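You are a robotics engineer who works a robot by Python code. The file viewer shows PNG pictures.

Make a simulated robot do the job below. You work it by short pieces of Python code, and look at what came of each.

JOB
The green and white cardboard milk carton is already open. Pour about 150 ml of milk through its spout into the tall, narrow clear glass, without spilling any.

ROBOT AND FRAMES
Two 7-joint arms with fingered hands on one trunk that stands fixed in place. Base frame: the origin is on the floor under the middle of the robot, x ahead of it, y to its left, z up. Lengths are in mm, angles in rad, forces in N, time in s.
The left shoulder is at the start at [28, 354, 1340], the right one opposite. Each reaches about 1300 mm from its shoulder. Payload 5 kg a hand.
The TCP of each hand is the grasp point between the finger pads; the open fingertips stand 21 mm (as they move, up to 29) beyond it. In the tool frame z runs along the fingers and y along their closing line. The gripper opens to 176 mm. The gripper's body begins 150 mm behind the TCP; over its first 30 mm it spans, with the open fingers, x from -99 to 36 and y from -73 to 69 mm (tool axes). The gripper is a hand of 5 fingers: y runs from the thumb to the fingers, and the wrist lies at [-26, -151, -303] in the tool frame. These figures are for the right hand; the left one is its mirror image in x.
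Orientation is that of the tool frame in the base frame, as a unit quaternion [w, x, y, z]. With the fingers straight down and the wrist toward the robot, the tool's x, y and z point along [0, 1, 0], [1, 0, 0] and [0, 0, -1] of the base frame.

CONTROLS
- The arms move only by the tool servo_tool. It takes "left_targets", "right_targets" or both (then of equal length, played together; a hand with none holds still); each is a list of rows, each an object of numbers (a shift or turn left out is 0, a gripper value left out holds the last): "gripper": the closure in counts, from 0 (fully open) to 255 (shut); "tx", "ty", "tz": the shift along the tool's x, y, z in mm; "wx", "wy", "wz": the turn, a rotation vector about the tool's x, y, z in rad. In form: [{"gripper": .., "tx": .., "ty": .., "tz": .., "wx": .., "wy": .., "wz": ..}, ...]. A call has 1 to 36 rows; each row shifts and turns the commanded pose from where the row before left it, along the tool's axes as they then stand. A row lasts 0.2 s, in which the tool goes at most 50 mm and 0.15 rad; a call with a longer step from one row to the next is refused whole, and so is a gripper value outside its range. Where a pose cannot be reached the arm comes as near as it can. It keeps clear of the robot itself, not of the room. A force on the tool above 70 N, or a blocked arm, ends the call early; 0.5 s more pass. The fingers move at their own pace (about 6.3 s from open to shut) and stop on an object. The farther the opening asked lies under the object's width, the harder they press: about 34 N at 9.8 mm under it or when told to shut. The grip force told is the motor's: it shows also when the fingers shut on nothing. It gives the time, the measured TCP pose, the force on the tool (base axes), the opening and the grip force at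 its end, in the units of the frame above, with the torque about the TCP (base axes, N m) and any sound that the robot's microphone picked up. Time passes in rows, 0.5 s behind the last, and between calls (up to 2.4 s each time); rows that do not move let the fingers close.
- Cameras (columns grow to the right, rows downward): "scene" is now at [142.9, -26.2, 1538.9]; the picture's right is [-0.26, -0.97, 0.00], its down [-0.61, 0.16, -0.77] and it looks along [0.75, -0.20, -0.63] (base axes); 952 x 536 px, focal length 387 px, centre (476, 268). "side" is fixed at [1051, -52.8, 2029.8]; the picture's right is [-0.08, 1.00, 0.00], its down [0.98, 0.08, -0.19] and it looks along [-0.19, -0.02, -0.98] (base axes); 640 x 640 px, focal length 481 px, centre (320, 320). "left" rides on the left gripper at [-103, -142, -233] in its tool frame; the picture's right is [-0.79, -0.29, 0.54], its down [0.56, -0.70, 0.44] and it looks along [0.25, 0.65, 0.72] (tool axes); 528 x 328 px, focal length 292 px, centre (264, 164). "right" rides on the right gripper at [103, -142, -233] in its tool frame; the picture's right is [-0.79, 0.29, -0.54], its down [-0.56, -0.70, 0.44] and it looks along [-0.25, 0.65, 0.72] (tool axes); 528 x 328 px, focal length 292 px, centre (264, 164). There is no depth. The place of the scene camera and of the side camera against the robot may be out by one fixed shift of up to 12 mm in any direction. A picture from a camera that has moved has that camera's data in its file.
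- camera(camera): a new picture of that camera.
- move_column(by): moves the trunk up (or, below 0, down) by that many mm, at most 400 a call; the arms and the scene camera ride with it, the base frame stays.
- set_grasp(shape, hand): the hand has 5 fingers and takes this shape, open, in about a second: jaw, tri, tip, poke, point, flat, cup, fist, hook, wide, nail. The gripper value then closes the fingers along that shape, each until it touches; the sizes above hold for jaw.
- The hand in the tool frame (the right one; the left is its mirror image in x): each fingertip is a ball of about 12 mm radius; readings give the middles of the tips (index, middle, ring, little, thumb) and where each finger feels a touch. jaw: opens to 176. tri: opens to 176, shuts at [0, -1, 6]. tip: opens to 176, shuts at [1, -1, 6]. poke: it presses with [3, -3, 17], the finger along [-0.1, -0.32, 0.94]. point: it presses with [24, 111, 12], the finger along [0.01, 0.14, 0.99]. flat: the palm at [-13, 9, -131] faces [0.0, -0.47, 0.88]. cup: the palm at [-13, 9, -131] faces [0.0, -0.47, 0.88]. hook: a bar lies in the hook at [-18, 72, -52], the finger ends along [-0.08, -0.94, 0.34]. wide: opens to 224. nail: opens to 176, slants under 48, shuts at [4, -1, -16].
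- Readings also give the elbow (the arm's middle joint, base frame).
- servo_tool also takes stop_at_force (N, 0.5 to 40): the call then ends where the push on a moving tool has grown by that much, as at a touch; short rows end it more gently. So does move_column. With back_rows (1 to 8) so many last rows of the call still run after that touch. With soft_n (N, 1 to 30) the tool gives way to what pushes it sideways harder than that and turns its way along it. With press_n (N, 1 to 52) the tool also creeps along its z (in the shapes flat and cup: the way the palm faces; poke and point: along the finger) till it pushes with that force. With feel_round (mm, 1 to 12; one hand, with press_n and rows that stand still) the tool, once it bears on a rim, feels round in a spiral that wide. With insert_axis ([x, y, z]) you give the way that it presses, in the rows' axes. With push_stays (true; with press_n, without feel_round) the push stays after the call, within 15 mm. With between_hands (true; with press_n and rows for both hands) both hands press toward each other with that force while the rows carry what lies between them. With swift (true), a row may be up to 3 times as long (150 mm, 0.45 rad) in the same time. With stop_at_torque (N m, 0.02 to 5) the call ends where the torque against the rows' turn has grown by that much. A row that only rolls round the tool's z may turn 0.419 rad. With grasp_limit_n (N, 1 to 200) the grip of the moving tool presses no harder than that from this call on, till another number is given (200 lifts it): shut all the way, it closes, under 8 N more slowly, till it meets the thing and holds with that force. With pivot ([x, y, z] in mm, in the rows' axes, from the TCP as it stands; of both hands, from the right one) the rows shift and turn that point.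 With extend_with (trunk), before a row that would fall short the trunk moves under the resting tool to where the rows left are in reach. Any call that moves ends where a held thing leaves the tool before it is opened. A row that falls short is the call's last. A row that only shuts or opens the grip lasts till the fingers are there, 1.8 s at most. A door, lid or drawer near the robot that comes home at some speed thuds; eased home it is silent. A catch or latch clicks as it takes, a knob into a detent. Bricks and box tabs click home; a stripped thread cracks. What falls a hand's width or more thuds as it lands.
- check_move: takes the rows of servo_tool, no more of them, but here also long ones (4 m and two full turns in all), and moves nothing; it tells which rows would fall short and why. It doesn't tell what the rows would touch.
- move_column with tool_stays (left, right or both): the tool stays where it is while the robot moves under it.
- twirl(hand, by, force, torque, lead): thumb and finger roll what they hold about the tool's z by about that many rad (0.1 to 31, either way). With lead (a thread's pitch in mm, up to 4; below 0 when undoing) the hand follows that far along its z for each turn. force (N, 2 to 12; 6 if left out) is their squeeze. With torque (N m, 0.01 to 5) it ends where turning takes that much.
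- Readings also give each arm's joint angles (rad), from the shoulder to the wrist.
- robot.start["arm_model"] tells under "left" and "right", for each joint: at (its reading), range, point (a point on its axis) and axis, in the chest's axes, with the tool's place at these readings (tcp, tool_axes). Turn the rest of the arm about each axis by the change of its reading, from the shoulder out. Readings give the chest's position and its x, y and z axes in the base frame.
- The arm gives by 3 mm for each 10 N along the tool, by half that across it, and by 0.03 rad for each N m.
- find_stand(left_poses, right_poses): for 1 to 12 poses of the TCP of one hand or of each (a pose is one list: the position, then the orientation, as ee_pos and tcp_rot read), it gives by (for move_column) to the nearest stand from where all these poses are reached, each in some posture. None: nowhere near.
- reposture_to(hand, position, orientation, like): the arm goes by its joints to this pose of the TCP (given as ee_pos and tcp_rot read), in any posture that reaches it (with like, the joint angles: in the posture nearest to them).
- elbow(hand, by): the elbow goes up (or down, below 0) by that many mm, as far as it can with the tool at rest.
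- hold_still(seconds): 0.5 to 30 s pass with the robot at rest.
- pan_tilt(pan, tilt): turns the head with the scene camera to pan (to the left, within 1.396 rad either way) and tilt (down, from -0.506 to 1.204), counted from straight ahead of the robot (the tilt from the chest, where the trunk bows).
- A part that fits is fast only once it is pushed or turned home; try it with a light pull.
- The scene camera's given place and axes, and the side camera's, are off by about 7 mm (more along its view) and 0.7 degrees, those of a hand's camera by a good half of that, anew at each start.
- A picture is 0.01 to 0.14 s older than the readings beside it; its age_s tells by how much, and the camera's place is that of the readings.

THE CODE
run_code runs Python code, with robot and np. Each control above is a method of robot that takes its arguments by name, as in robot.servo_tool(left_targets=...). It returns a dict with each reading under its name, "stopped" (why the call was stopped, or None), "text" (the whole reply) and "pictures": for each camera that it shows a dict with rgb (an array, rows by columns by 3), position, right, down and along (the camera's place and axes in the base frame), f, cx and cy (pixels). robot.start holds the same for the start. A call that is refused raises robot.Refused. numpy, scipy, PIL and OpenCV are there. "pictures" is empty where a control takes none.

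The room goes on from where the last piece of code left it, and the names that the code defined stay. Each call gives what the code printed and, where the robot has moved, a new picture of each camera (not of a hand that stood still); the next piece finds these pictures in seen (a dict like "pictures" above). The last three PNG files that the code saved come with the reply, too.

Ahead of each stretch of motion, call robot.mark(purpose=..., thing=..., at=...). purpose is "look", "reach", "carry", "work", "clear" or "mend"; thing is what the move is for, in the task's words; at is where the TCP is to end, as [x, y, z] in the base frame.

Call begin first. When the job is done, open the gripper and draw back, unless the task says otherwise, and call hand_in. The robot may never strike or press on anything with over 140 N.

Request:
begin()

```text
The code runs in /workdir/runs/start0.
clock: 0.0
left_ee_pos: [811.2, 361.5, 1229.5]
left_tcp_rot: [-0.001, 0.707, 0.708, 0.0]
left_force: [0.2, 0.5, -0.1]
left_torque: [-0.02, 0.02, 0.0]
left_width: 175.6
left_gripper_force: 0.2
left_shape: jaw
left_fingertips: [[-11.0, 100.1, 6.1], [19.2, 100.5, 7.6], [48.0, 100.9, -0.2], [74.9, 97.2, -31.1], [0.1, -101.0, 3.6]]
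left_joint angles: [1.133, 0.494, -0.387, 1.829, 0.667, -2.018, 0.511]
left_elbow: [440.8, 578.9, 1170.0]
right_ee_pos: [630.9, -343.8, 1287.0]
right_tcp_rot: [0.001, 0.707, 0.707, -0.001]
right_force: [-0.6, 0.5, 0.6]
right_torque: [0.01, -0.02, 0.0]
right_width: 175.5
right_gripper_force: 0.1
right_shape: jaw
right_fingertips: [[10.4, 100.2, 6.0], [-19.2, 100.0, 6.8], [-47.8, 100.7, 0.1], [-75.6, 97.9, -32.7], [0.5, -101.3, 3.7]]
right_joint angles: [1.382, 0.831, -0.648, 2.203, 1.204, -2.03, 1.018]
right_elbow: [376.8, -706.2, 1292.2]
trunk travel left (down, up): [-499.0, 302.0]
chest position: [26.2, 0.3, 1340.1]
chest axes: [[0.999, -0.0002, -0.0446], [0.0002, 1.0, 0.0], [0.0446, 0.0, 0.999]]
head pan, tilt: [-0.26, 0.67]
at 0 s; pictures: scene, right, left, side
```

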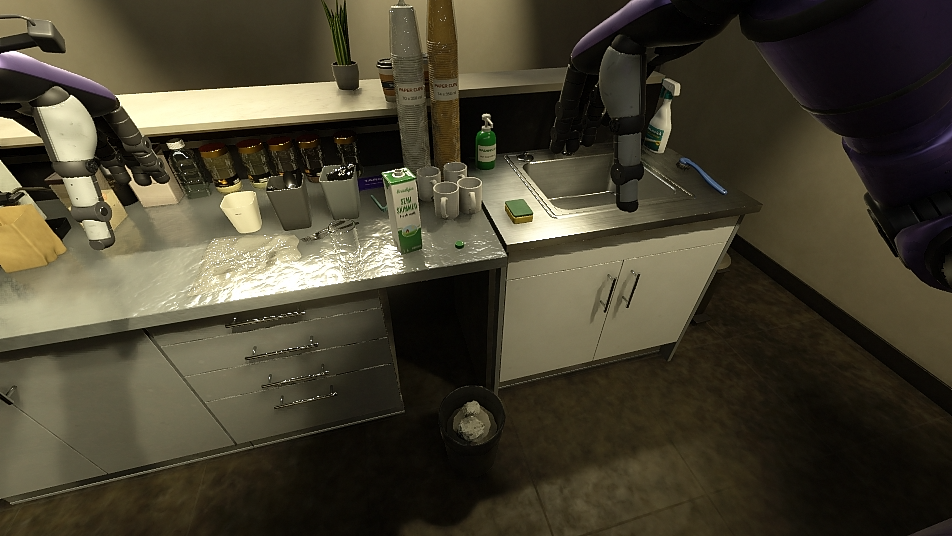

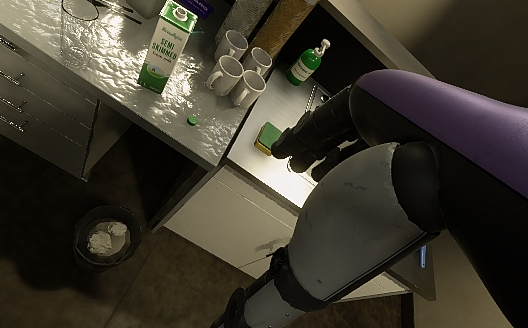

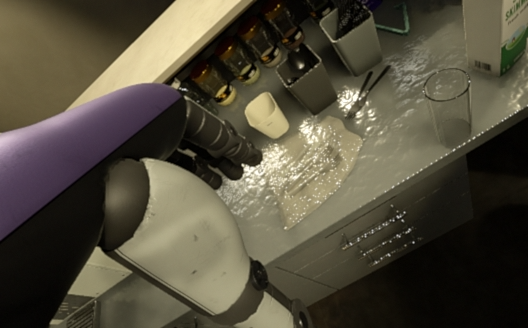

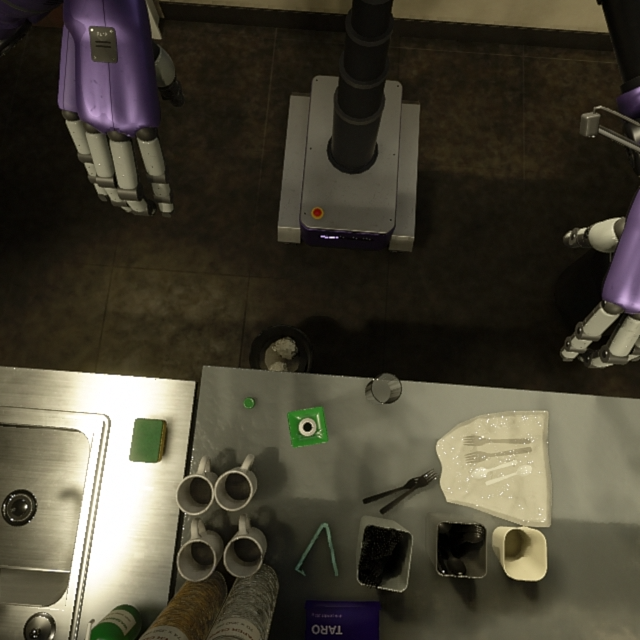

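```python
from PIL import Image
import json
S=robot.start
print(S.keys())
for k,p in S['pictures'].items():
    print(k,{a:b for a,b in p.items() if a!='rgb'})
print(json.dumps(S['arm_model'],default=str))
def crop(p,box,s,name):
    im=Image.fromarray(np.asarray(p['rgb']).astype(np.uint8)).crop(box)
    im=im.resize((im.width*s,im.height*s),Image.BICUBIC); im.save(name)
P=S['pictures']
crop(P['scene'],(300,150,500,300),6,'a.png')
crop(P['side'],(230,350,430,470),6,'b.png')
crop(P['right'],(40,0,260,140),5,'c.png')
```

```text
dict_keys(['stopped', 'text', 'clock', 'left_ee_pos', 'left_tcp_rot', 'left_force', 'left_torque', 'left_width', 'left_gripper_force', 'left_shape', 'left_fingertips', 'left_joint angles', 'left_elbow', 'right_ee_pos', 'right_tcp_rot', 'right_force', 'right_torque', 'right_width', 'right_gripper_force', 'right_shape', 'right_fingertips', 'right_joint angles', 'right_elbow', 'trunk travel left (down, up)', 'chest position', 'chest axes', 'head pan, tilt', 'pictures', 'arm_model'])
scene {'position': array([ 142.9,  -26.2, 1538.9]), 'right': array([-0.2576, -0.9662,  0.0038]), 'down': array([-0.6117,  0.1601, -0.7747]), 'along': array([ 0.7479, -0.2019, -0.6323]), 'f': 386.9, 'cx': 476.0, 'cy': 268.0, 'age_s': 0.041}
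right {'position': array([ 489.8, -238.8, 1519.5]), 'right': array([ 0.2858, -0.7898,  0.5427]), 'down': array([-0.7023, -0.558 , -0.4421]), 'along': array([ 0.6519, -0.2548, -0.7142]), 'f': 291.7, 'cx': 264.0, 'cy': 164.0, 'age_s': 0.018}
left {'position': array([ 668.2,  258.9, 1460.7]), 'right': array([-0.2873, -0.7915, -0.5394]), 'down': array([-0.7034,  0.5566, -0.4421]), 'along': array([ 0.6502,  0.2525, -0.7166]), 'f': 291.7, 'cx': 264.0, 'cy': 164.0, 'age_s': 0.017}
side {'position': array([1051. ,  -52.8, 2029.8]), 'right': array([-0.0787,  0.9969,  0.    ]), 'down': array([ 0.9779,  0.0772, -0.1941]), 'along': array([-0.1935, -0.0153, -0.981 ]), 'f': 481.0, 'cx': 320.0, 'cy': 320.0, 'age_s': 0.074}
{"left": {"at": [1.13272, 0.4941, -0.38711, 1.8298, 0.66602, -2.01743, 0.51156], "range": [[-1.15192, 2.96706], [-0.40143, 2.56563], [-2.56563, 2.56563], [0.03491, 2.51327], [-2.86234, 2.86234], [-2.00713, 2.00713], [-3.00197, 3.00197]], "point": [[0.6, 268.3, -0.1], [0.6, 354.1, -0.1], [120.8, 425.1, -54.3], [421.2, 578.6, -152.4], [502.0, 527.0, -34.5], [602.3, 388.3, 228.0], [637.9, 388.4, 186.1]], "axis": [[0.0, -1.0, 0.0], [0.411, 0.0, 0.9116], [-0.8026, -0.4742, 0.3618], [0.2452, -0.8153, -0.5246], [-0.3201, 0.4427, -0.8376], [-0.3726, -0.8717, -0.3184], [-0.6474, -0.0017, 0.7622]], "slides": [false, false, false, false, false, false, false], "tcp": [770.5, 362.7, -65.4], "tool_axes": [[-0.0007, 1.0, 0.0017], [0.9983, 0.0006, 0.0584], [0.0584, 0.0017, -0.9983]]}, "right": {"at": [1.3823, 0.83025, -0.64752, 2.20295, 1.20375, -2.02964, 1.01753], "range": [[-1.15192, 2.96706], [-0.40143, 2.56563], [-2.56563, 2.56563], [0.03491, 2.51327], [-2.86234, 2.86234], [-2.00713, 2.00713], [-3.00197, 3.00197]], "point": [[0.6, -268.4, -0.1], [0.6, -354.2, -0.1], [100.1, -464.7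, -17.6], [353.5, -707.7, -32.4], [396.4, -608.0, 74.0], [419.1, -368.5, 274.7], [454.8, -368.6, 232.8]], "axis": [[0.0, -1.0, 0.0], [-0.1732, 0.0, -0.9849], [0.6645, -0.7381, -0.1169], [-0.4753, -0.5382, 0.696], [0.0725, 0.7644, 0.6406], [0.6478, -0.5245, 0.5525], [0.6478, -0.0024, -0.7618]], "slides": [false, false, false, false, false, false, false], "tcp": [587.4, -343.1, -18.6], "tool_axes": [[0.0007, 1.0, -0.0026], [0.9983, -0.0005, 0.0589], [0.0589, -0.0026, -0.9983]]}}
at 0 s; pictures: a.png, b.png, c.png
```

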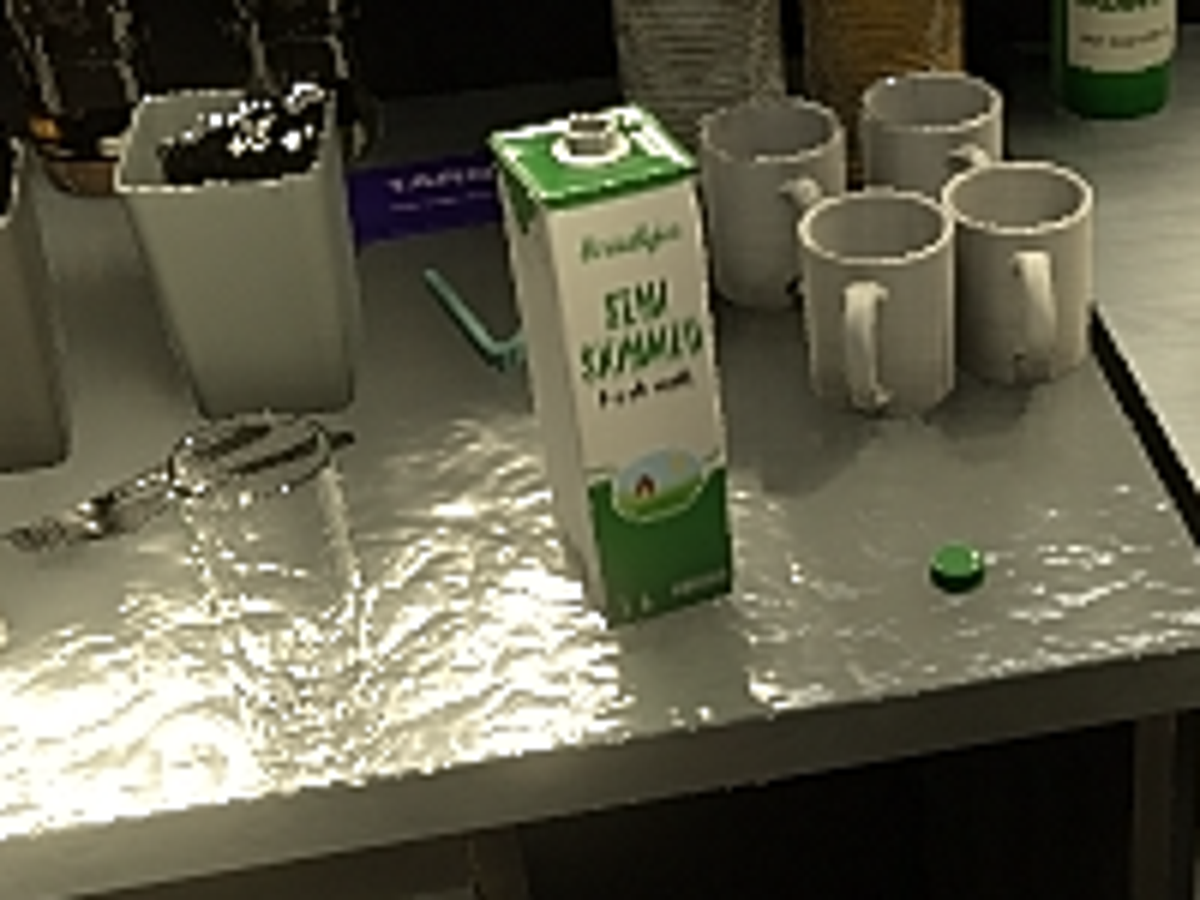

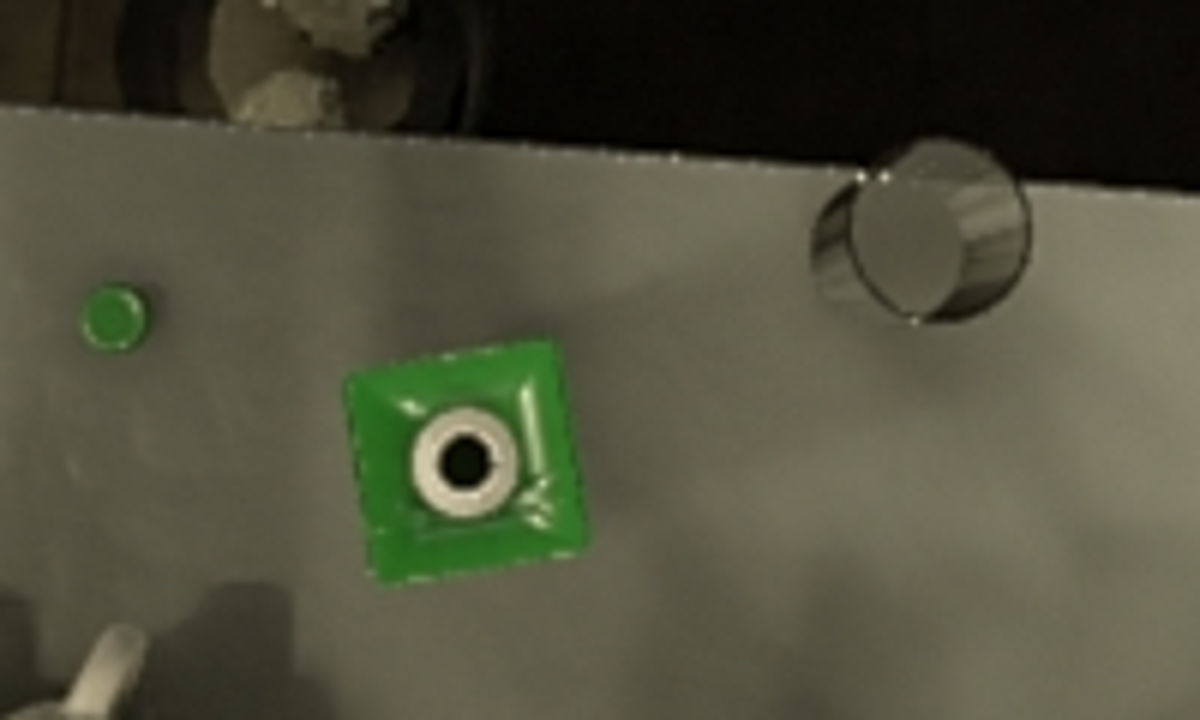

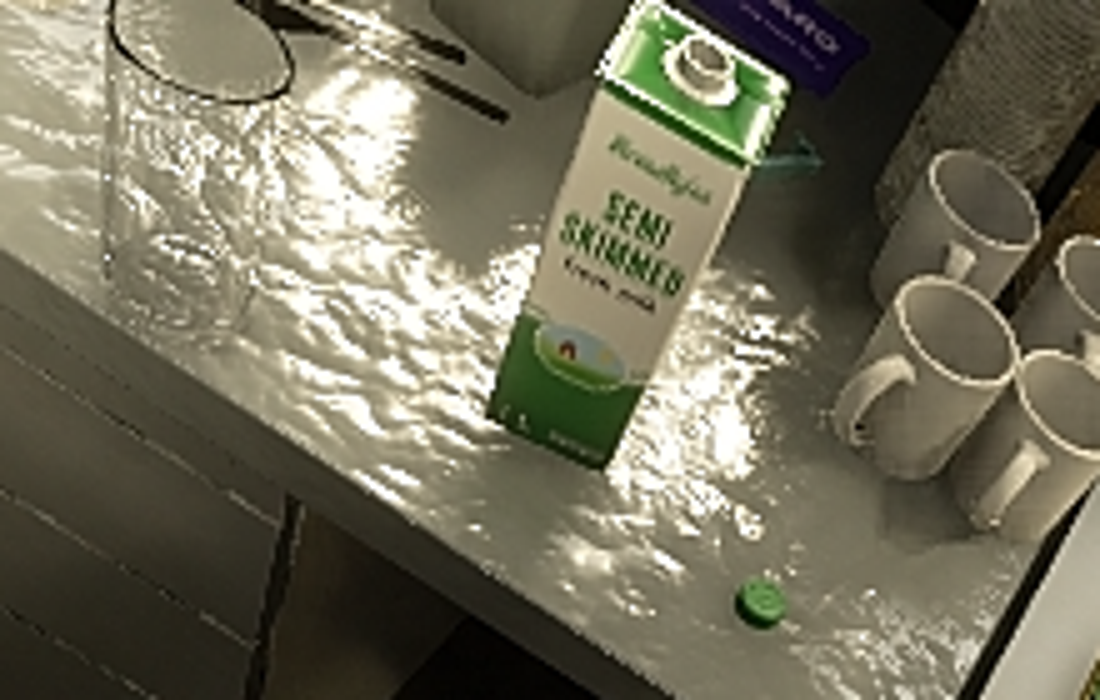

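```python
def avg(cam,n=8):
    ps=[robot.camera(camera=cam)['pictures'][cam] for i in range(n)]
    p=dict(ps[-1]); p['rgb']=np.mean([np.asarray(q['rgb']).astype(float) for q in ps],0); return p
A={c:avg(c) for c in ['scene','side','left','right']}
from PIL import ImageDraw
def cropg(p,box,s,name,pts=None,step=10,gain=1.0,lines=None):
    im=Image.fromarray(np.clip(np.asarray(p['rgb'])*gain,0,255).astype(np.uint8)).crop(box)
    im=im.resize((im.width*s,im.height*s),Image.BICUBIC)
    d=ImageDraw.Draw(im)
    for x in range((box[0]//step+1)*step,box[2],step):
        X=(x-box[0])*s; d.line([X,0,X,8],fill=(255,255,0)); d.text((X+2,8),str(x),fill=(255,255,0))
    for y in range((box[1]//step+1)*step,box[3],step):
        Y=(y-box[1])*s; d.line([0,Y,8,Y],fill=(255,255,0)); d.text((10,Y-4),str(y),fill=(255,255,0))
    if pts is not None:
        for u,v in pts:
            X=(u-box[0])*s;Y=(v-box[1])*s; d.ellipse([X-1.2,Y-1.2,X+1.2,Y+1.2],fill=(255,0,0))
    im.save(name)
cropg(A['left'],(400,0,528,160),7,'a.png')
cropg(A['scene'],(315,160,435,290),8,'b.png')
cropg(A['side'],(275,360,415,455),9,'c.png')
print(robot.camera(camera='side')['text'])
```

```text
taken
at 0 s; pictures: a.png, b.png, c.png
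```

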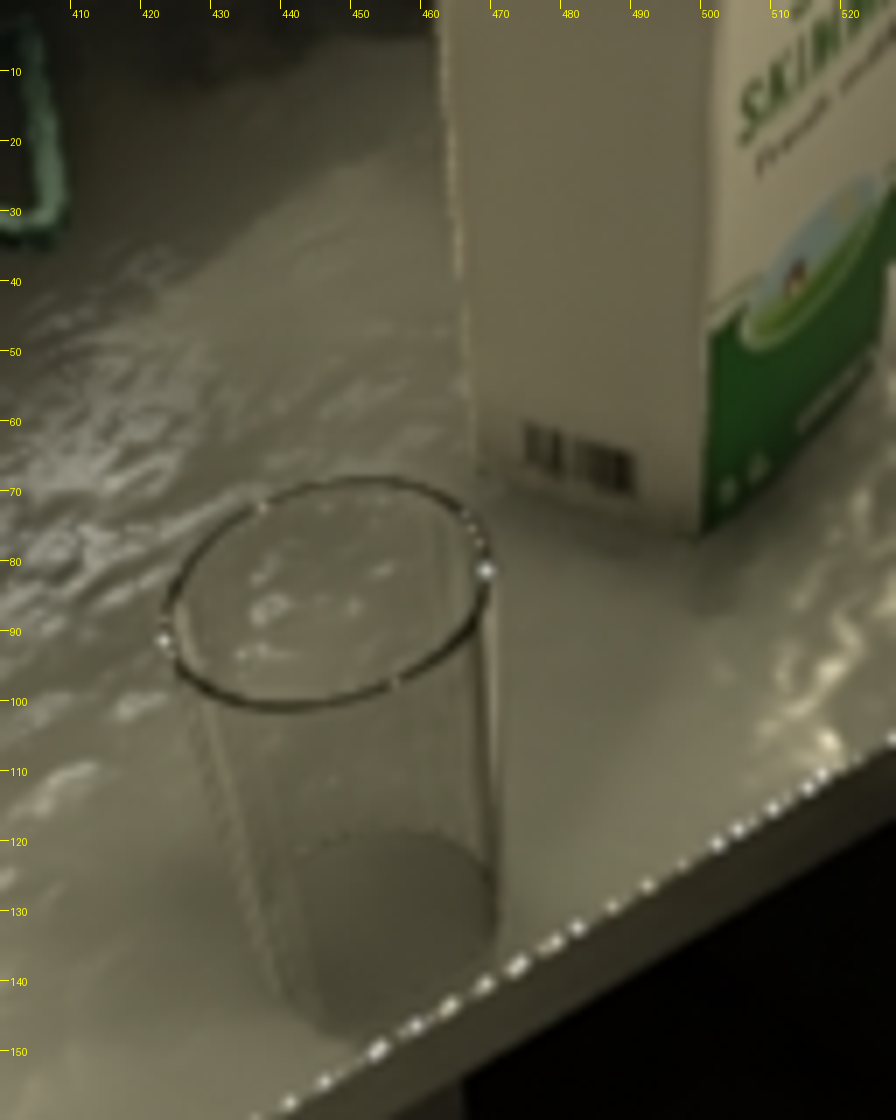

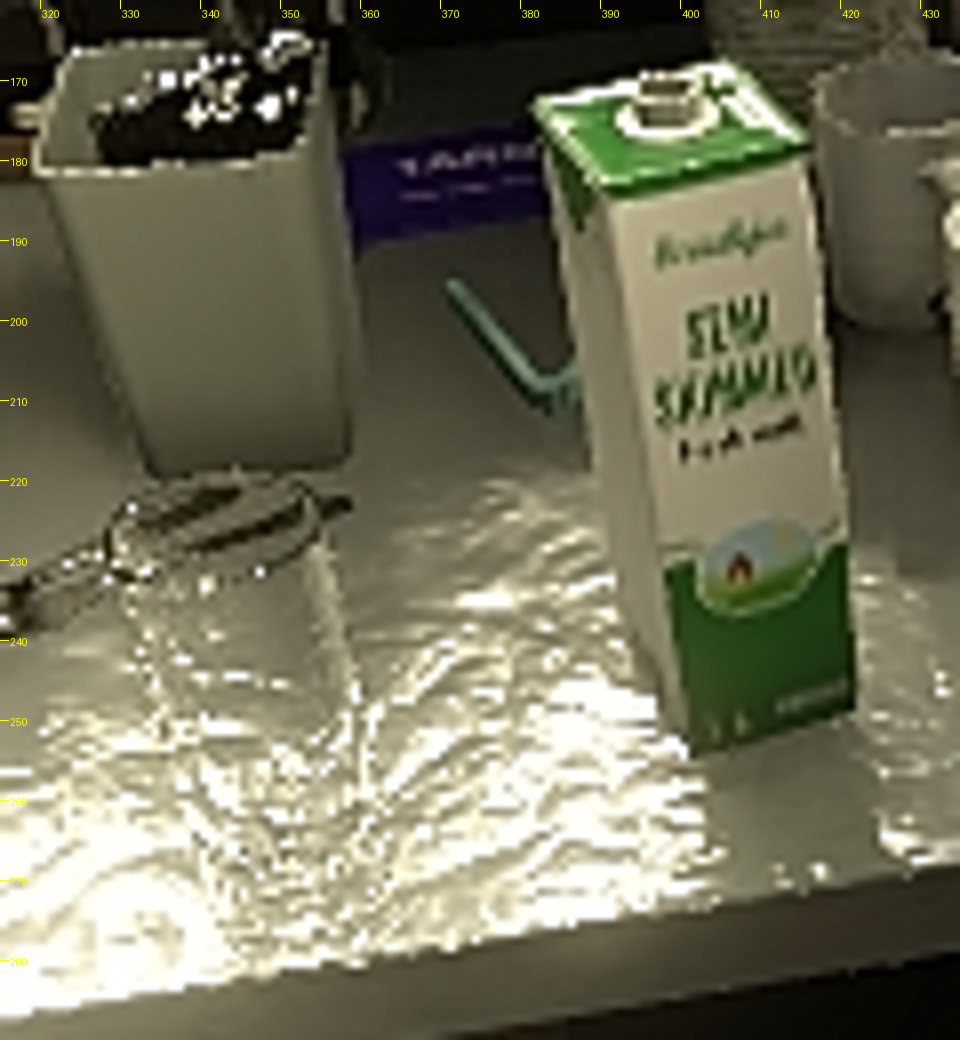

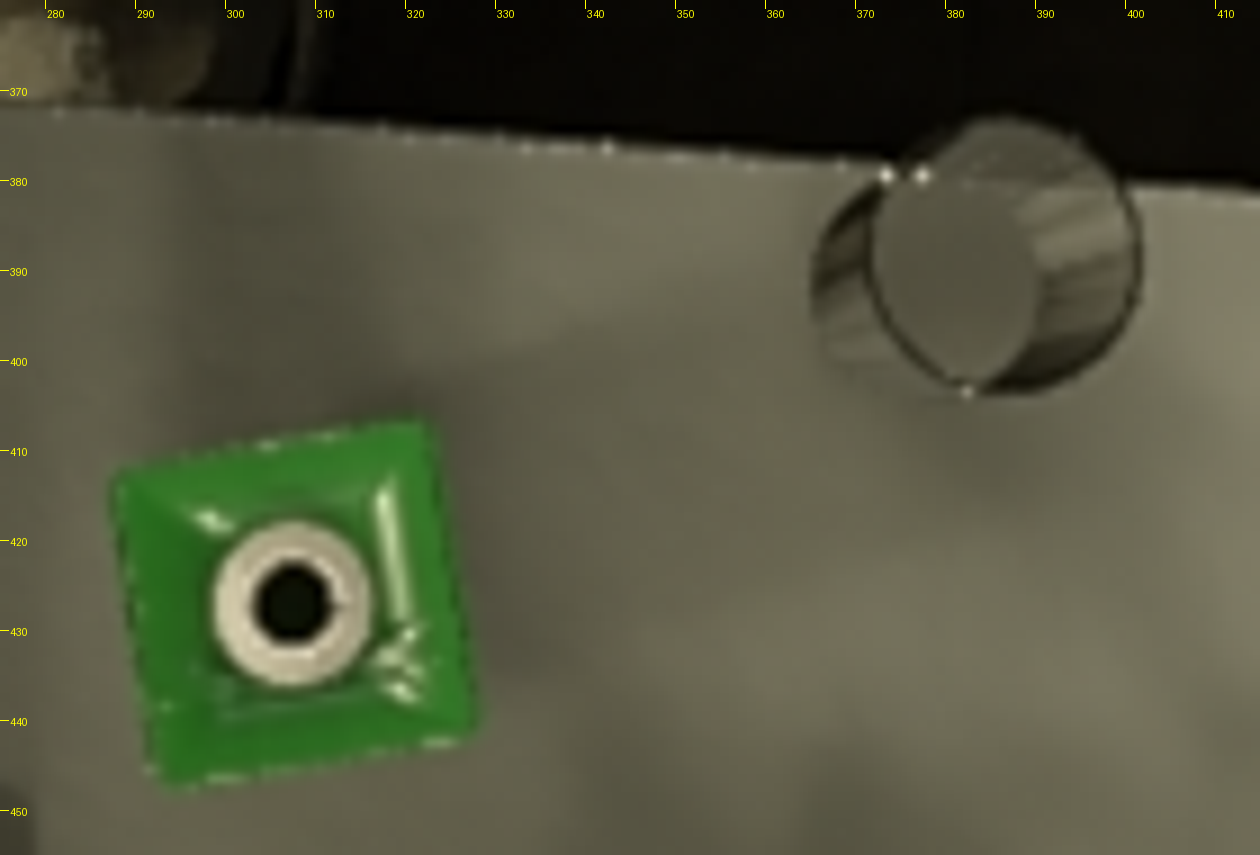

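```python
cropg(A['right'],(125,0,215,135),9,'a.png')
cropg(A['right'],(45,0,125,90),12,'b.png')
cropg(A['scene'],(400,140,550,280),7,'c.png')
```

```text
at 0 s; pictures: a.png, b.png, c.png
```

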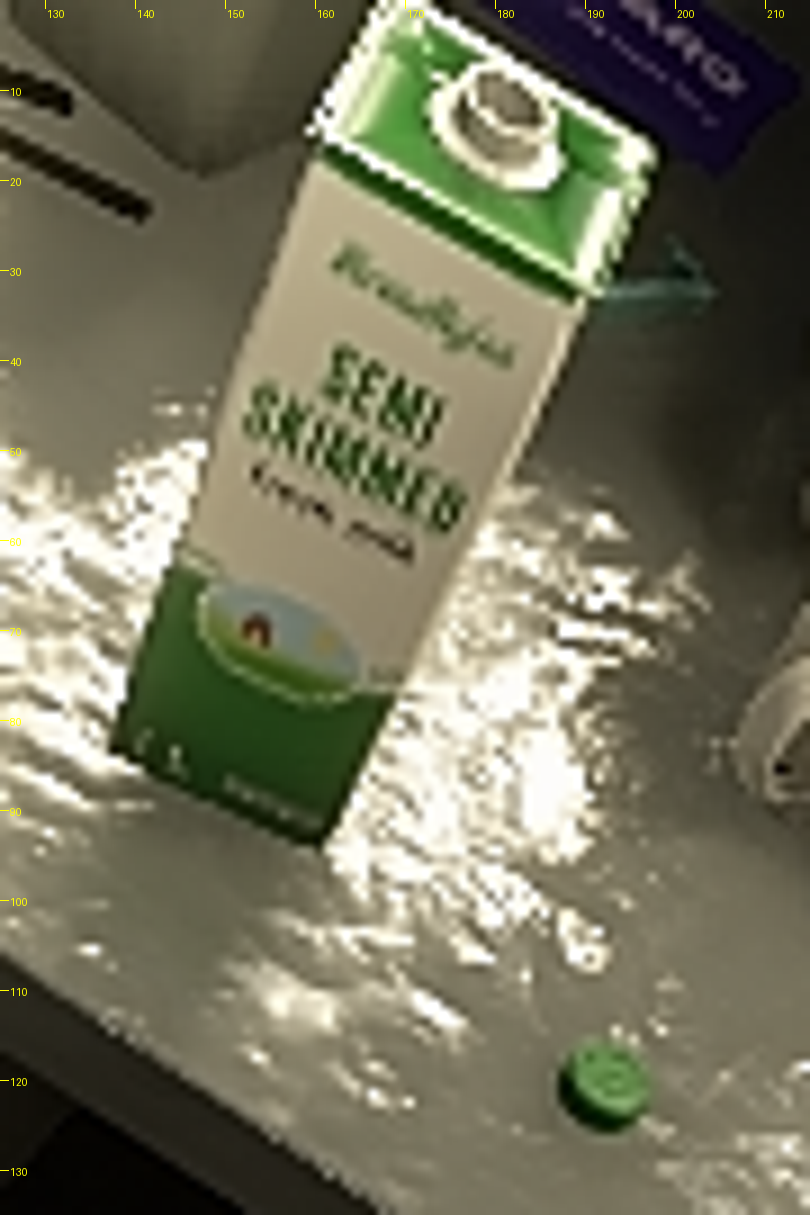

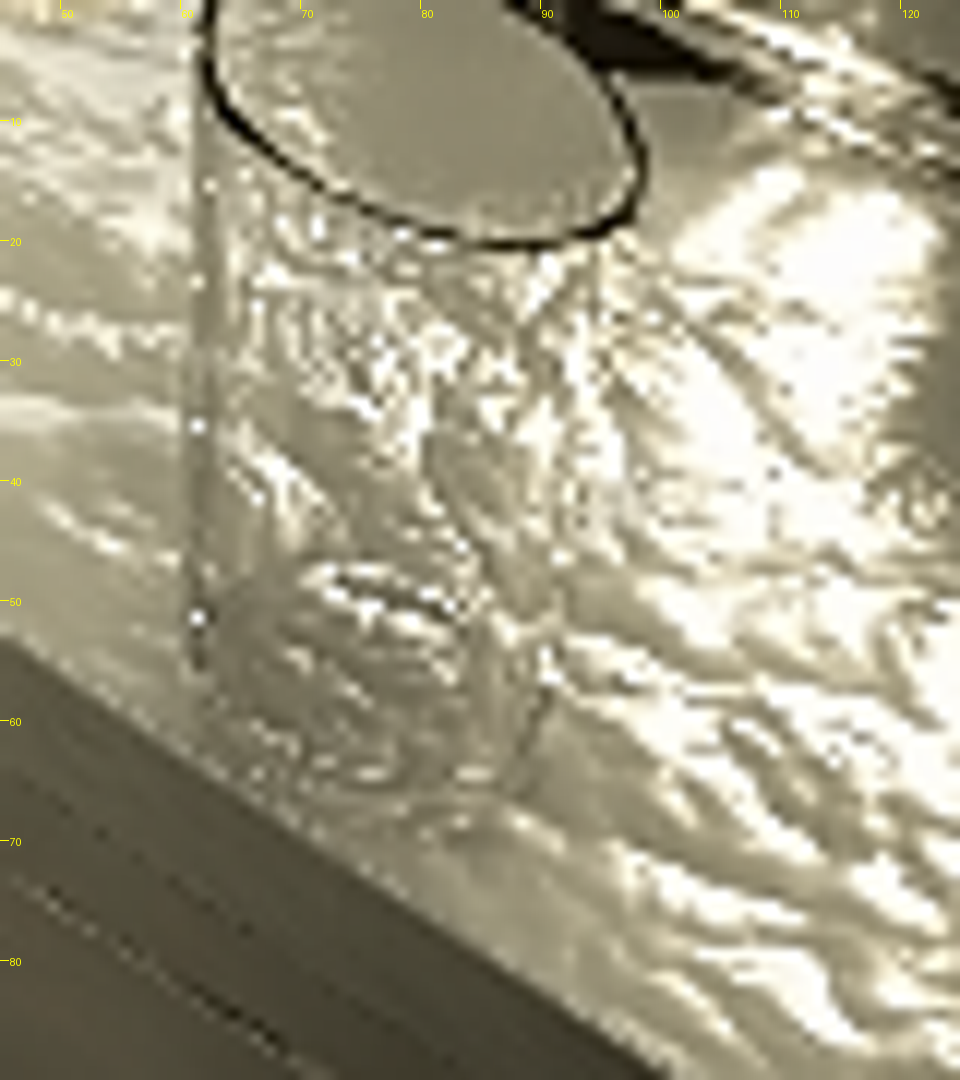

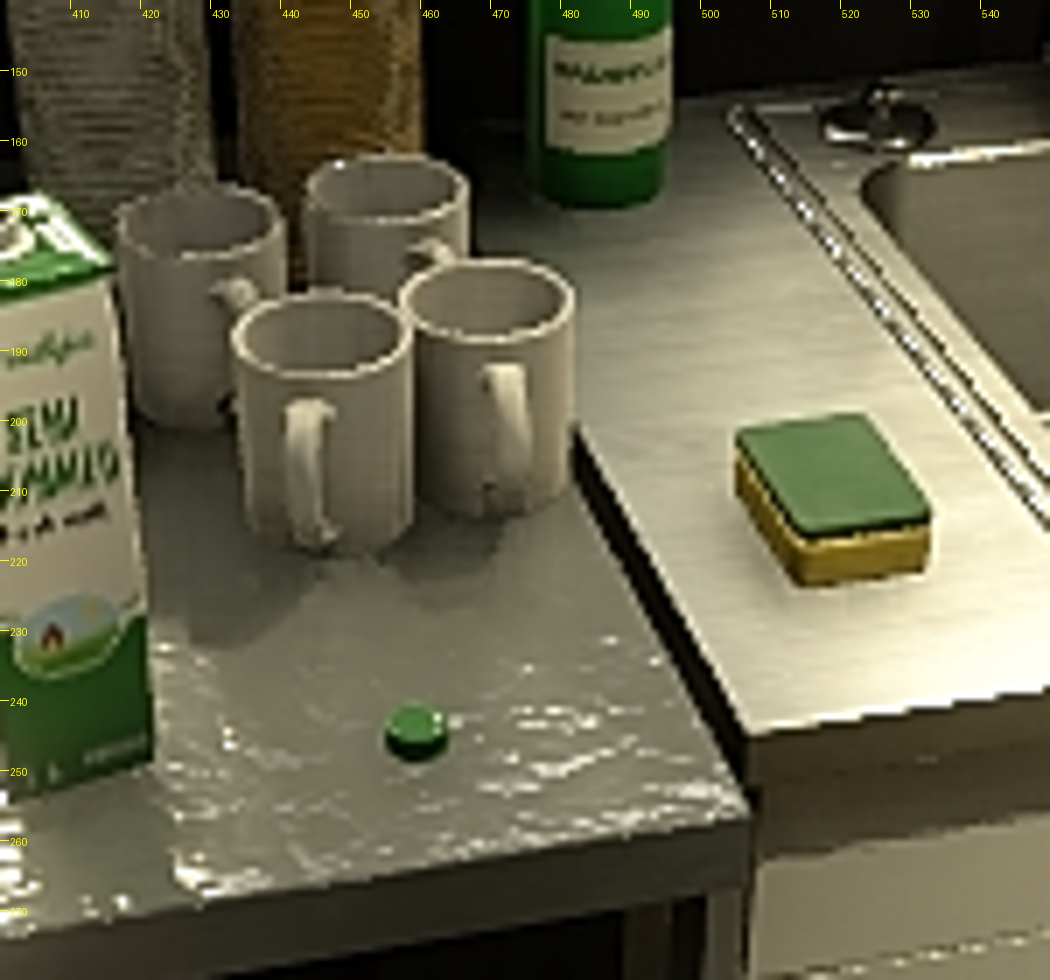

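```python
from scipy.spatial.transform import Rotation as Rot
from scipy.optimize import least_squares
def camR(p): 
    M=np.array([p['right'],p['down'],p['along']]).T
    u,s,v=np.linalg.svd(M); return u@v
def proj(p,X,e=None):
    R=camR(p); c=np.array(p['position'],float)
    if e is not None:
        c=c+R@e[:3]; R=R@Rot.from_rotvec(e[3:]).as_matrix()
    Y=(np.atleast_2d(X)-c)@R
    return np.c_[p['cx']+p['f']*Y[:,0]/Y[:,2],p['cy']+p['f']*Y[:,1]/Y[:,2]]
def ray(p,uv,e=None):
    R=camR(p); c=np.array(p['position'],float)
    if e is not None:
        c=c+R@e[:3]; R=R@Rot.from_rotvec(e[3:]).as_matrix()
    d=R@np.array([(uv[0]-p['cx'])/p['f'],(uv[1]-p['cy'])/p['f'],1]); return c,d/np.linalg.norm(d)
def onz(p,uv,z,e=None):
    c,d=ray(p,uv,e); return c+d*(z-c[2])/d[2]
obs={'side':{'tFR':(286.9,412.2),'tFL':(322.6,406.1),'tBL':(328.7,441.9),'tBR':(292.4,448.0),'sp':(307.6,427.0),'cap':(249,402.8),'cor':(202.5,365.5)},
'scene':{'tFL':(390.9,183.5),'tFR':(416.3,177.8),'tBR':(406.6,167.8),'tBL':(381.5,172.5),'bFL':(401.5,254.6),'bFR':(422.1,248.5),'sp':(398.4,170.4),'cap':(459.6,243.6),'cor':(507.1,255.4)},
'right':{'tFL':(159.4,14.7),'tFR':(191.1,32.4),'tBR':(198,16.7),'bFL':(137,83.1),'bFR':(160.9,94.4),'sp':(181.3,10.9),'cap':(192.6,119.7),'cor':(215,167)},
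'left':{'bFL':(500.3,76.4),'bBL':(467.9,66.4),'bFR':(525.7,54)}}
rim={'left':[(400+a/7,b/7) for a,b in [(365,480),(262,507),(165,640),(280,707),(395,683),(487,570),(467,515),(195,565),(470,628),(205,690)]],
'right':[(45+a/12,b/12) for a,b in [(210,60),(230,120),(320,185),(420,232),(520,245),(610,228),(642,170),(615,95),(540,20)]],
'scene':[(315+a/8,160+b/8) for a,b in [(110,550),(145,573),(260,572),(315,520),(240,472),(133,508)]],
'side':[(275+a/9,360+b/9) for a,b in [(871,250),(1140,255),(1005,117),(1010,392),(905,340),(1100,355),(1115,175)]]}
cams=['side','scene','right','left']
th=np.linspace(0,2*np.pi,721)
def circ(c,r): return np.c_[c[0]+r*np.cos(th),c[1]+r*np.sin(th),np.full_like(th,c[2])]
def sdist(poly,pts):
    out=[]
    for q in pts:
        i=np.argmin(((poly[:-1]-q)**2).sum(1)); t=poly[i+1]-poly[i]; t=t/np.linalg.norm(t); d=q-poly[i]; out.append(t[0]*d[1]-t[1]*d[0])
    return np.array(out)
def pts_of(x):
    cx,cy,yaw,w,z0,h,hs=x[:7]
    Rz=Rot.from_euler('z',yaw).as_matrix(); D={}
    for n,(a,b) in {'FR':(-1,-1),'FL':(-1,1),'BL':(1,1),'BR':(1,-1)}.items():
        q=np.array([cx,cy,z0])+Rz@np.array([a*w/2,b*w/2,0]); D['b'+n]=q; D['t'+n]=q+[0,0,h]
    D['sp']=np.array([cx,cy,z0+hs]); D['cap']=np.array([x[11],x[12],z0+x[13]]); D['cor']=np.array([x[14],x[15],z0])
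    return D
def res(x):
    D=pts_of(x); r=[]
    for i,c in enumerate(cams):
        e=x[16+6*i:22+6*i]
        for n,uv in obs[c].items(): r+=list((proj(A[c],D[n],e)[0]-uv)/(1.0 if n=='cor' else 0.5))
        r+=list(sdist(proj(A[c],circ(x[7:10],x[10]),e),np.array(rim[c]))/0.5)
        sp,sr=(7,0.008) if c in('side','scene') else (2.5,0.005)
        r+=list(e[:3]/sp)+list(e[3:]/sr)
    return np.array(r)
x0=np.r_[1070,-80,0.2,70,870,200,220,1000,80,1000,32,1030,-230,10,950,-340,np.zeros(24)]
f=least_squares(res,x0,x_scale='jac')
sd=np.sqrt(np.diag(np.linalg.inv(f.jac.T@f.jac)))
np.set_printoptions(suppress=True,precision=3,linewidth=150)
print(f.cost,len(f.fun)); print(f.x[:16]); print(sd[:16]); print(f.x[16:].reshape(4,6))
E={c:f.x[16+6*i:22+6*i] for i,c in enumerate(cams)}; X=f.x.copy()
```

```text
37.825180353569 110
[1066.223  -74.667    0.241   65.676  888.297  218.16   230.554  978.531   79.    1033.475   30.979 1025.943 -218.25     8.936  946.798 -336.79 ]
[4.244 2.649 0.007 0.606 5.95  1.968 2.177 3.681 2.392 4.679 0.301 4.674 3.298 2.133 4.411 4.014]
[[-2.651 -1.284  6.707  0.006  0.004  0.004]
 [ 1.009  1.752 -4.525  0.005  0.002 -0.004]
 [-1.552  1.864  0.409 -0.005 -0.007 -0.005]
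 [-2.274 -2.675 -0.228  0.002 -0.004 -0.002]]
at 0 s; pictures: none, as the robot has not moved
```

```python
from scipy.spatial.transform import Slerp
def q2R(q): return Rot.from_quat([q[1],q[2],q[3],q[0]]).as_matrix()
def R2q(R): q=Rot.from_matrix(R).as_quat(); return [q[3],q[0],q[1],q[2]]
def pose(r): return np.array(r['right_ee_pos'],float),q2R(r['right_tcp_rot'])
def Rg(yaw,tilt=0):
    z=np.array([np.cos(yaw),np.sin(yaw),0]); x=np.array([0,0,1.]); y=np.cross(z,x)
    return np.c_[x,y,z]@Rot.from_euler('z',-tilt).as_matrix()
def rows_of(p0,R0,poses,grip=None):
    rows=[]
    for i,(p,R) in enumerate(poses):
        t=R0.T@(p-p0); w=Rot.from_matrix(R0.T@R).as_rotvec()
        d=dict(tx=float(t[0]),ty=float(t[1]),tz=float(t[2]),wx=float(w[0]),wy=float(w[1]),wz=float(w[2]))
        if grip is not None: d['gripper']=float(grip[i] if hasattr(grip,'__len__') else grip)
        rows.append(d); p0,R0=p,R
    return rows
C=np.array([X[0],X[1],X[4]]); yaw0=X[2]; G=X[7:10].copy()
R1=Rg(yaw0); pg=C+[0,0,120]-5*R1[:,2]; ppre=pg-100*R1[:,2]
p0,R0=pose(S)
print(Rg(yaw0,np.pi/2))
for yw in [yaw0,0.4,0.55]:
    seq=[(ppre,R1),(pg,R1),(pg+[0,0,40],R1)]
    for t in [45,75,90,105]:
        R=Rg(yw,np.radians(t)); d=np.array([-np.sin(yw),np.cos(yw),0])
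        lip=G-15*d+[0,0,35+(60 if t<50 else 0)]
        seq.append((lip-R@np.array([110,-9,5]),R))
    print(yw,[s[0] for s in seq]); print(robot.check_move(right_targets=rows_of(p0,R0,seq))['text'])
```

```text
[[-0.238  0.     0.971]
 [ 0.971 -0.     0.238]
 [ 0.     1.     0.   ]]
0.24076145951412592 [array([ 964.251,  -99.703, 1008.297]), array([1061.367,  -75.859, 1008.297]), array([1061.367,  -75.859, 1048.297]), array([ 997.315,  -18.478, 1057.057]), array([1003.142,  -42.209, 1048.698]), array([1003.48 ,  -43.587, 1077.475]), array([1002.031,  -37.684, 1105.638])]
every row is in reach
right fingertips at the last pose, as now bent (base frame): [[999.0, -1.0, 1200.0], [1007.0, -29.0, 1208.0], [1006.0, -57.0, 1216.0], [982.0, -91.0, 1220.0], [1012.0, -62.0, 1009.0]]
0.4 [array([ 964.251,  -99.703, 1008.297]), array([1061.367,  -75.859, 1008.297]), array([1061.367,  -75.859, 1048.297]), array([1012.534,  -14.266, 1057.057]), array([1022.05 ,  -36.773, 1048.698]), array([1022.603,  -38.08 , 1077.475]), array([1020.236,  -32.482, 1105.638])]
every row is in reach
right fingertips at the last pose, as now bent (base frame): [[1011.0, 4.0, 1200.0], [1023.0, -23.0, 1208.0], [1028.0, -51.0, 1216.0], [1009.0, -88.0, 1220.0], [1034.0, -55.0, 1009.0]]
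0.55 [array([ 964.251,  -99.703, 1008.297]), array([1061.367,  -75.859, 1008.297]), array([1061.367,  -75.859, 1048.297]), array([1026.09 ,   -8.137, 1057.057]), array([1038.862,  -28.969, 1048.698]), array([1039.604,  -30.179, 1077.475]), array([1036.427,  -24.998, 1105.638])]
right hand would fall short: row 5 (row 5: joint 7 at its end (1 is at the shoulder); short by 16.0 mm and 0.332 rad; another posture of the arm reaches the last pose; with extend_with the robot looks for a place from which the rows are in reach)
right fingertips at the last pose, as now bent (base frame): [[1022.0, 9.0, 1200.0], [1038.0, -15.0, 1208.0], [1047.0, -42.0, 1216.0], [1033.0, -82.0, 1220.0], [1053.0, -45.0, 1009.0]]
at 0 s; pictures: scene, side
```

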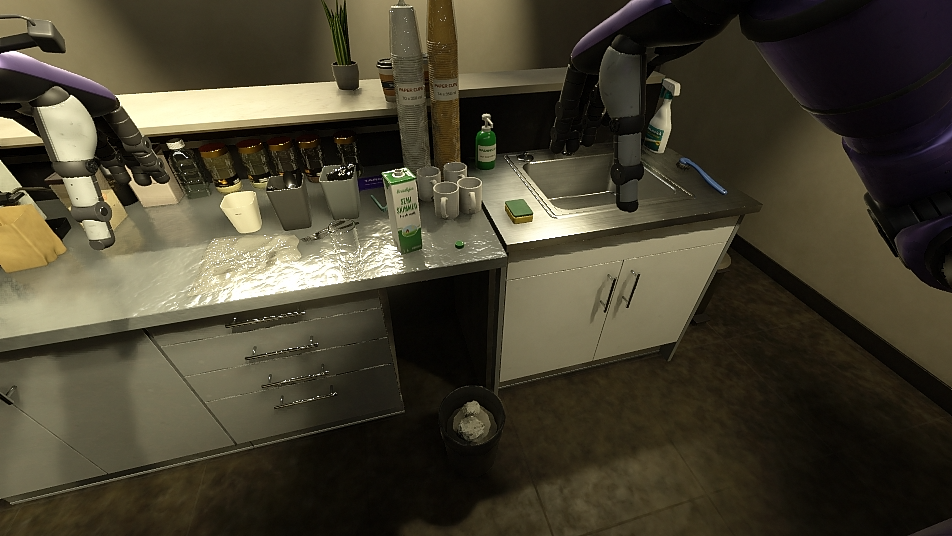

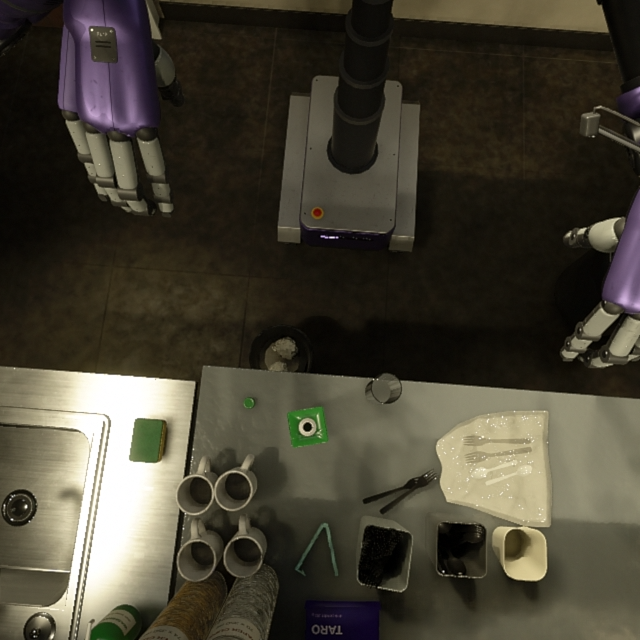

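```python
AM=S['arm_model']['right']
qa=np.array(AM['at']); PT=np.array(AM['point']); AX=np.array(AM['axis']); RG=np.array(AM['range'])
def fk(q,st=S):
    Rc=np.array(st['chest axes']).T; pc=np.array(st['chest position'])
    R=np.eye(3); t=np.zeros(3); pts=[]
    for i in range(7):
        pts.append(pc+Rc@(R@PT[i]+t))
        Ri=Rot.from_rotvec(AX[i]/np.linalg.norm(AX[i])*(q[i]-qa[i])).as_matrix()
        t=t+R@(PT[i]-Ri@PT[i]); R=R@Ri
    return pc+Rc@(R@np.array(AM['tcp'])+t),Rc@R@np.array(AM['tool_axes']).T,pts
print(fk(np.array(S['right_joint angles']))[:2])
def ik(p,R,q0,st=S):
    q=q0.copy()
    for it in range(30):
        def er(q):
            a,b,_=fk(q,st); return np.r_[(a-p)/500,Rot.from_matrix(b@R.T).as_rotvec()]
        e=er(q)
        if np.linalg.norm(e)<1e-5:break
        J=np.array([(er(q+1e-5*np.eye(7)[i])-e)/1e-5 for i in range(7)]).T
        q=q-J.T@np.linalg.solve(J@J.T+1e-5*np.eye(6),e)
    return q
def interp(a,b,n,ease=True):
    s=np.arange(1,n+1)/n
    if ease: s=s*s*(3-2*s)
    sl=Slerp([0,1],Rot.from_matrix([a[1],b[1]]))
    return [(a[0]+(b[0]-a[0])*u,sl(min(u,1)).as_matrix()) for u in s]
for yw in [0.0,yaw0]:
    seq=[(ppre,R1),(pg,R1),(pg+[0,0,40],R1)]
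    for t in [45,75,90,105]:
        R=Rg(yw,np.radians(t)); d=np.array([-np.sin(yw),np.cos(yw),0])
        lip=G-15*d+[0,0,35+(60 if t<50 else 0)]
        seq.append((lip-R@np.array([110,-9,5]),R))
    q=np.array(S['right_joint angles']); cur=(p0,R0)
    for s in seq:
        for p,R in interp(cur,s,15,False): q=ik(p,R,q)
        cur=s; print(q,fk(q)[2][3],fk(q)[2][5])
```

```text
(array([ 611.975, -343.358, 1294.874]), array([[ 0.002,  1.   ,  0.013],
       [ 1.   , -0.002, -0.003],
       [-0.003,  0.013, -1.   ]]))
[ 0.6    0.063 -0.857  1.414 -1.045 -1.254  2.953] [ 316.763 -357.704  932.046] [634.368 -25.586 982.019]
[ 0.768 -0.051 -0.842  1.061 -1.048 -1.148  3.081] [ 379.35  -301.13   988.674] [731.482  -1.746 982.026]
[ 0.781 -0.043 -0.822  1.133 -1.011 -1.166  2.997] [ 384.321 -305.574  993.087] [ 731.483   -1.744 1022.021]
[ 0.788 -0.07  -1.101  1.033 -1.39  -1.462  2.592] [ 379.544 -286.152  991.448] [670.845  67.789 931.94 ]
[ 0.815  0.128 -1.243  1.149 -1.488 -1.328  2.281] [ 388.076 -383.138  994.848] [670.856 -30.99  896.36 ]
[ 0.859  0.233 -1.287  1.275 -1.488 -1.209  2.059] [ 397.619 -434.861 1013.746] [670.864 -72.302 926.799]
[ 0.915  0.32  -1.321  1.389 -1.454 -1.068  1.828] [ 407.711 -477.31  1039.704] [ 670.872 -104.328  966.892]
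[ 0.6    0.063 -0.857  1.414 -1.045 -1.254  2.953] [ 316.763 -357.704  932.046] [634.368 -25.586 982.019]
[ 0.768 -0.051 -0.842  1.061 -1.048 -1.148  3.081] [ 379.35  -301.13   988.674] [731.482  -1.746 982.026]
[ 0.781 -0.043 -0.822  1.133 -1.011 -1.166  2.997] [ 384.321 -305.574  993.087] [ 731.483   -1.744 1022.021]
[ 0.793  0.065 -1.12   1.144 -1.366 -1.233  2.71 ] [ 383.932 -353.538  989.339] [682.389  -5.255 931.946]
[ 0.864  0.217 -1.274  1.133 -1.545 -1.143  2.546] [ 400.421 -427.104 1015.114] [ 705.947 -101.181  896.373]
[ 0.923  0.305 -1.325  1.212 -1.592 -1.047  2.388] [ 411.374 -469.74  1041.363] [ 715.802 -141.299  926.815]
[ 0.99   0.381 -1.37   1.293 -1.623 -0.926  2.225] [ 421.536 -506.101 1072.577] [ 723.444 -172.398  966.911]
at 0 s; pictures: none, as the robot has not moved
```

```python
def jac(q,st=S):
    a,b,_=fk(q,st); J=[]
    for i in range(7):
        a2,b2,_=fk(q+1e-5*np.eye(7)[i],st); J.append(np.r_[(a2-a)/500,Rot.from_matrix(b2@b.T).as_rotvec()]/1e-5)
    return np.array(J).T
def sweep(p,R,q,n=8):
    for sg in (1,-1):
        qq=ik(p,R,q); nv=np.linalg.svd(jac(qq))[2][-1]; nv*=np.sign(nv[2])*sg
        for k in range(n):
            n2=np.linalg.svd(jac(qq))[2][-1]; nv=n2*np.sign(n2@nv); qq=ik(p,R,qq+0.25*nv); print(sg,qq,fk(qq)[2][3])
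sweep(pg,R1,np.array([0.768,-0.051,-0.842,1.061,-1.048,-1.148,3.081]))
path=interp((p0,R0),(ppre,R1),24)
rows=rows_of(p0,R0,path+interp((ppre,R1),(pg,R1),8))
print(max(np.linalg.norm([r['wx'],r['wy'],r['wz']]) for r in rows))
print(robot.check_move(right_targets=rows)['text'])
for dy in (-0.1,0.1,0.2):
    print(dy,robot.check_move(right_targets=rows_of(p0,R0,path+interp((ppre,R1),(pg,Rg(yaw0+dy)),8)))['text'][:200])
# joint-space alternative
qs=np.array(S['right_joint angles']); qe=ik(ppre,R1,np.array([0.6,0.063,-0.857,1.414,2.096,1.254,-0.19]))
print(qe)
for u in np.linspace(0,1,9): a,b,_=fk(qs+(qe-qs)*u); print(a,b[:,2])
```

```text
1 [ 0.705 -0.117 -0.684  1.061 -1.185 -1.06   3.032] [ 357.14  -272.771  972.844]
1 [ 0.653 -0.191 -0.528  1.061 -1.326 -0.967  2.997] [ 336.281 -240.773  963.254]
1 [ 0.612 -0.273 -0.376  1.061 -1.471 -0.871  2.976] [ 317.691 -206.618  960.254]
1 [ 0.585 -0.356 -0.226  1.061 -1.622 -0.776  2.972] [ 302.164 -172.092  963.65 ]
1 [ 0.571 -0.439 -0.081  1.061 -1.782 -0.687  2.99 ] [ 290.211 -139.079  972.595]
1 [ 0.57  -0.517  0.058  1.061 -1.95  -0.606  3.031] [ 281.918 -109.216  985.649]
1 [ 0.58  -0.586  0.189  1.061 -2.126 -0.539  3.094] [ 276.924  -83.504 1001.114]
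1 [ 0.599 -0.647  0.312  1.061 -2.308 -0.485  3.177] [ 274.571  -62.127 1017.514]
-1 [ 0.84   0.003 -1.002  1.061 -0.912 -1.229  3.139] [ 401.951 -324.702 1009.983]
-1 [ 0.919  0.045 -1.164  1.061 -0.776 -1.301  3.206] [ 424.111 -342.779 1035.833]
-1 [ 1.002  0.073 -1.327  1.061 -0.64  -1.363  3.28 ] [ 445.09  -354.935 1065.182]
-1 [ 1.088  0.087 -1.49   1.061 -0.502 -1.413  3.36 ] [ 464.284 -361.002 1097.006]
-1 [ 1.175  0.087 -1.653  1.061 -0.363 -1.452  3.446] [ 481.196 -360.973 1130.338]
-1 [ 1.26   0.073 -1.815  1.061 -0.222 -1.479  3.535] [ 495.407 -354.943 1164.255]
-1 [ 1.342  0.046 -1.974  1.061 -0.078 -1.493  3.628] [ 506.545 -343.082 1197.858]
-1 [ 1.419  0.006 -2.132  1.061  0.066 -1.494  3.721] [ 514.267 -325.642 1230.226]
0.1224240768730928
every row is in reach
right fingertips at the last pose, as now bent (base frame): [[1091.0, -171.0, 1020.0], [1092.0, -171.0, 990.0], [1085.0, -174.0, 961.0], [1053.0, -179.0, 934.0], [1041.0, 23.0, 1009.0]]
-0.1 right hand would fall short: row 31, 32 (row 31: joint 7 at its end (1 is at the shoulder); short by 8.0 mm and 0.0 rad; another posture of the arm reaches the last pose; with extend_with the robot lo
0.1 every row is in reach
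right fingertips at the last pose, as now bent (base frame): [[1100.0, -168.0, 1020.0], [1101.0, -168.0, 990.0], [1095.0, -171.0, 961.0], [1064.0, -179.0, 934.0], [1031.0, 21.0, 
0.2 every row is in reach
right fingertips at the last pose, as now bent (base frame): [[1109.0, -164.0, 1020.0], [1110.0, -163.0, 990.0], [1104.0, -167.0, 961.0], [1074.0, -178.0, 934.0], [1022.0, 17.0, 
[ 0.6    0.063 -0.856  1.414  2.096  1.254 -0.189]
[ 611.975 -343.358 1294.874] [ 0.013 -0.003 -1.   ]
[ 640.834 -182.485 1272.958] [-0.05   0.272 -0.961]
[ 650.134  -42.738 1292.163] [-0.137  0.568 -0.811]
[ 671.666   53.056 1342.073] [-0.186  0.824 -0.535]
[ 727.335   93.999 1391.466] [-0.124  0.976 -0.177]
[ 816.605   82.701 1400.446] [0.09  0.983 0.159]
[ 913.622   33.082 1338.22 ] [0.425 0.838 0.344]
[ 976.294  -34.613 1198.972] [0.769 0.57  0.288]
[ 964.251  -99.703 1008.297] [0.971 0.238 0.   ]
at 0 s; pictures: scene, side
```

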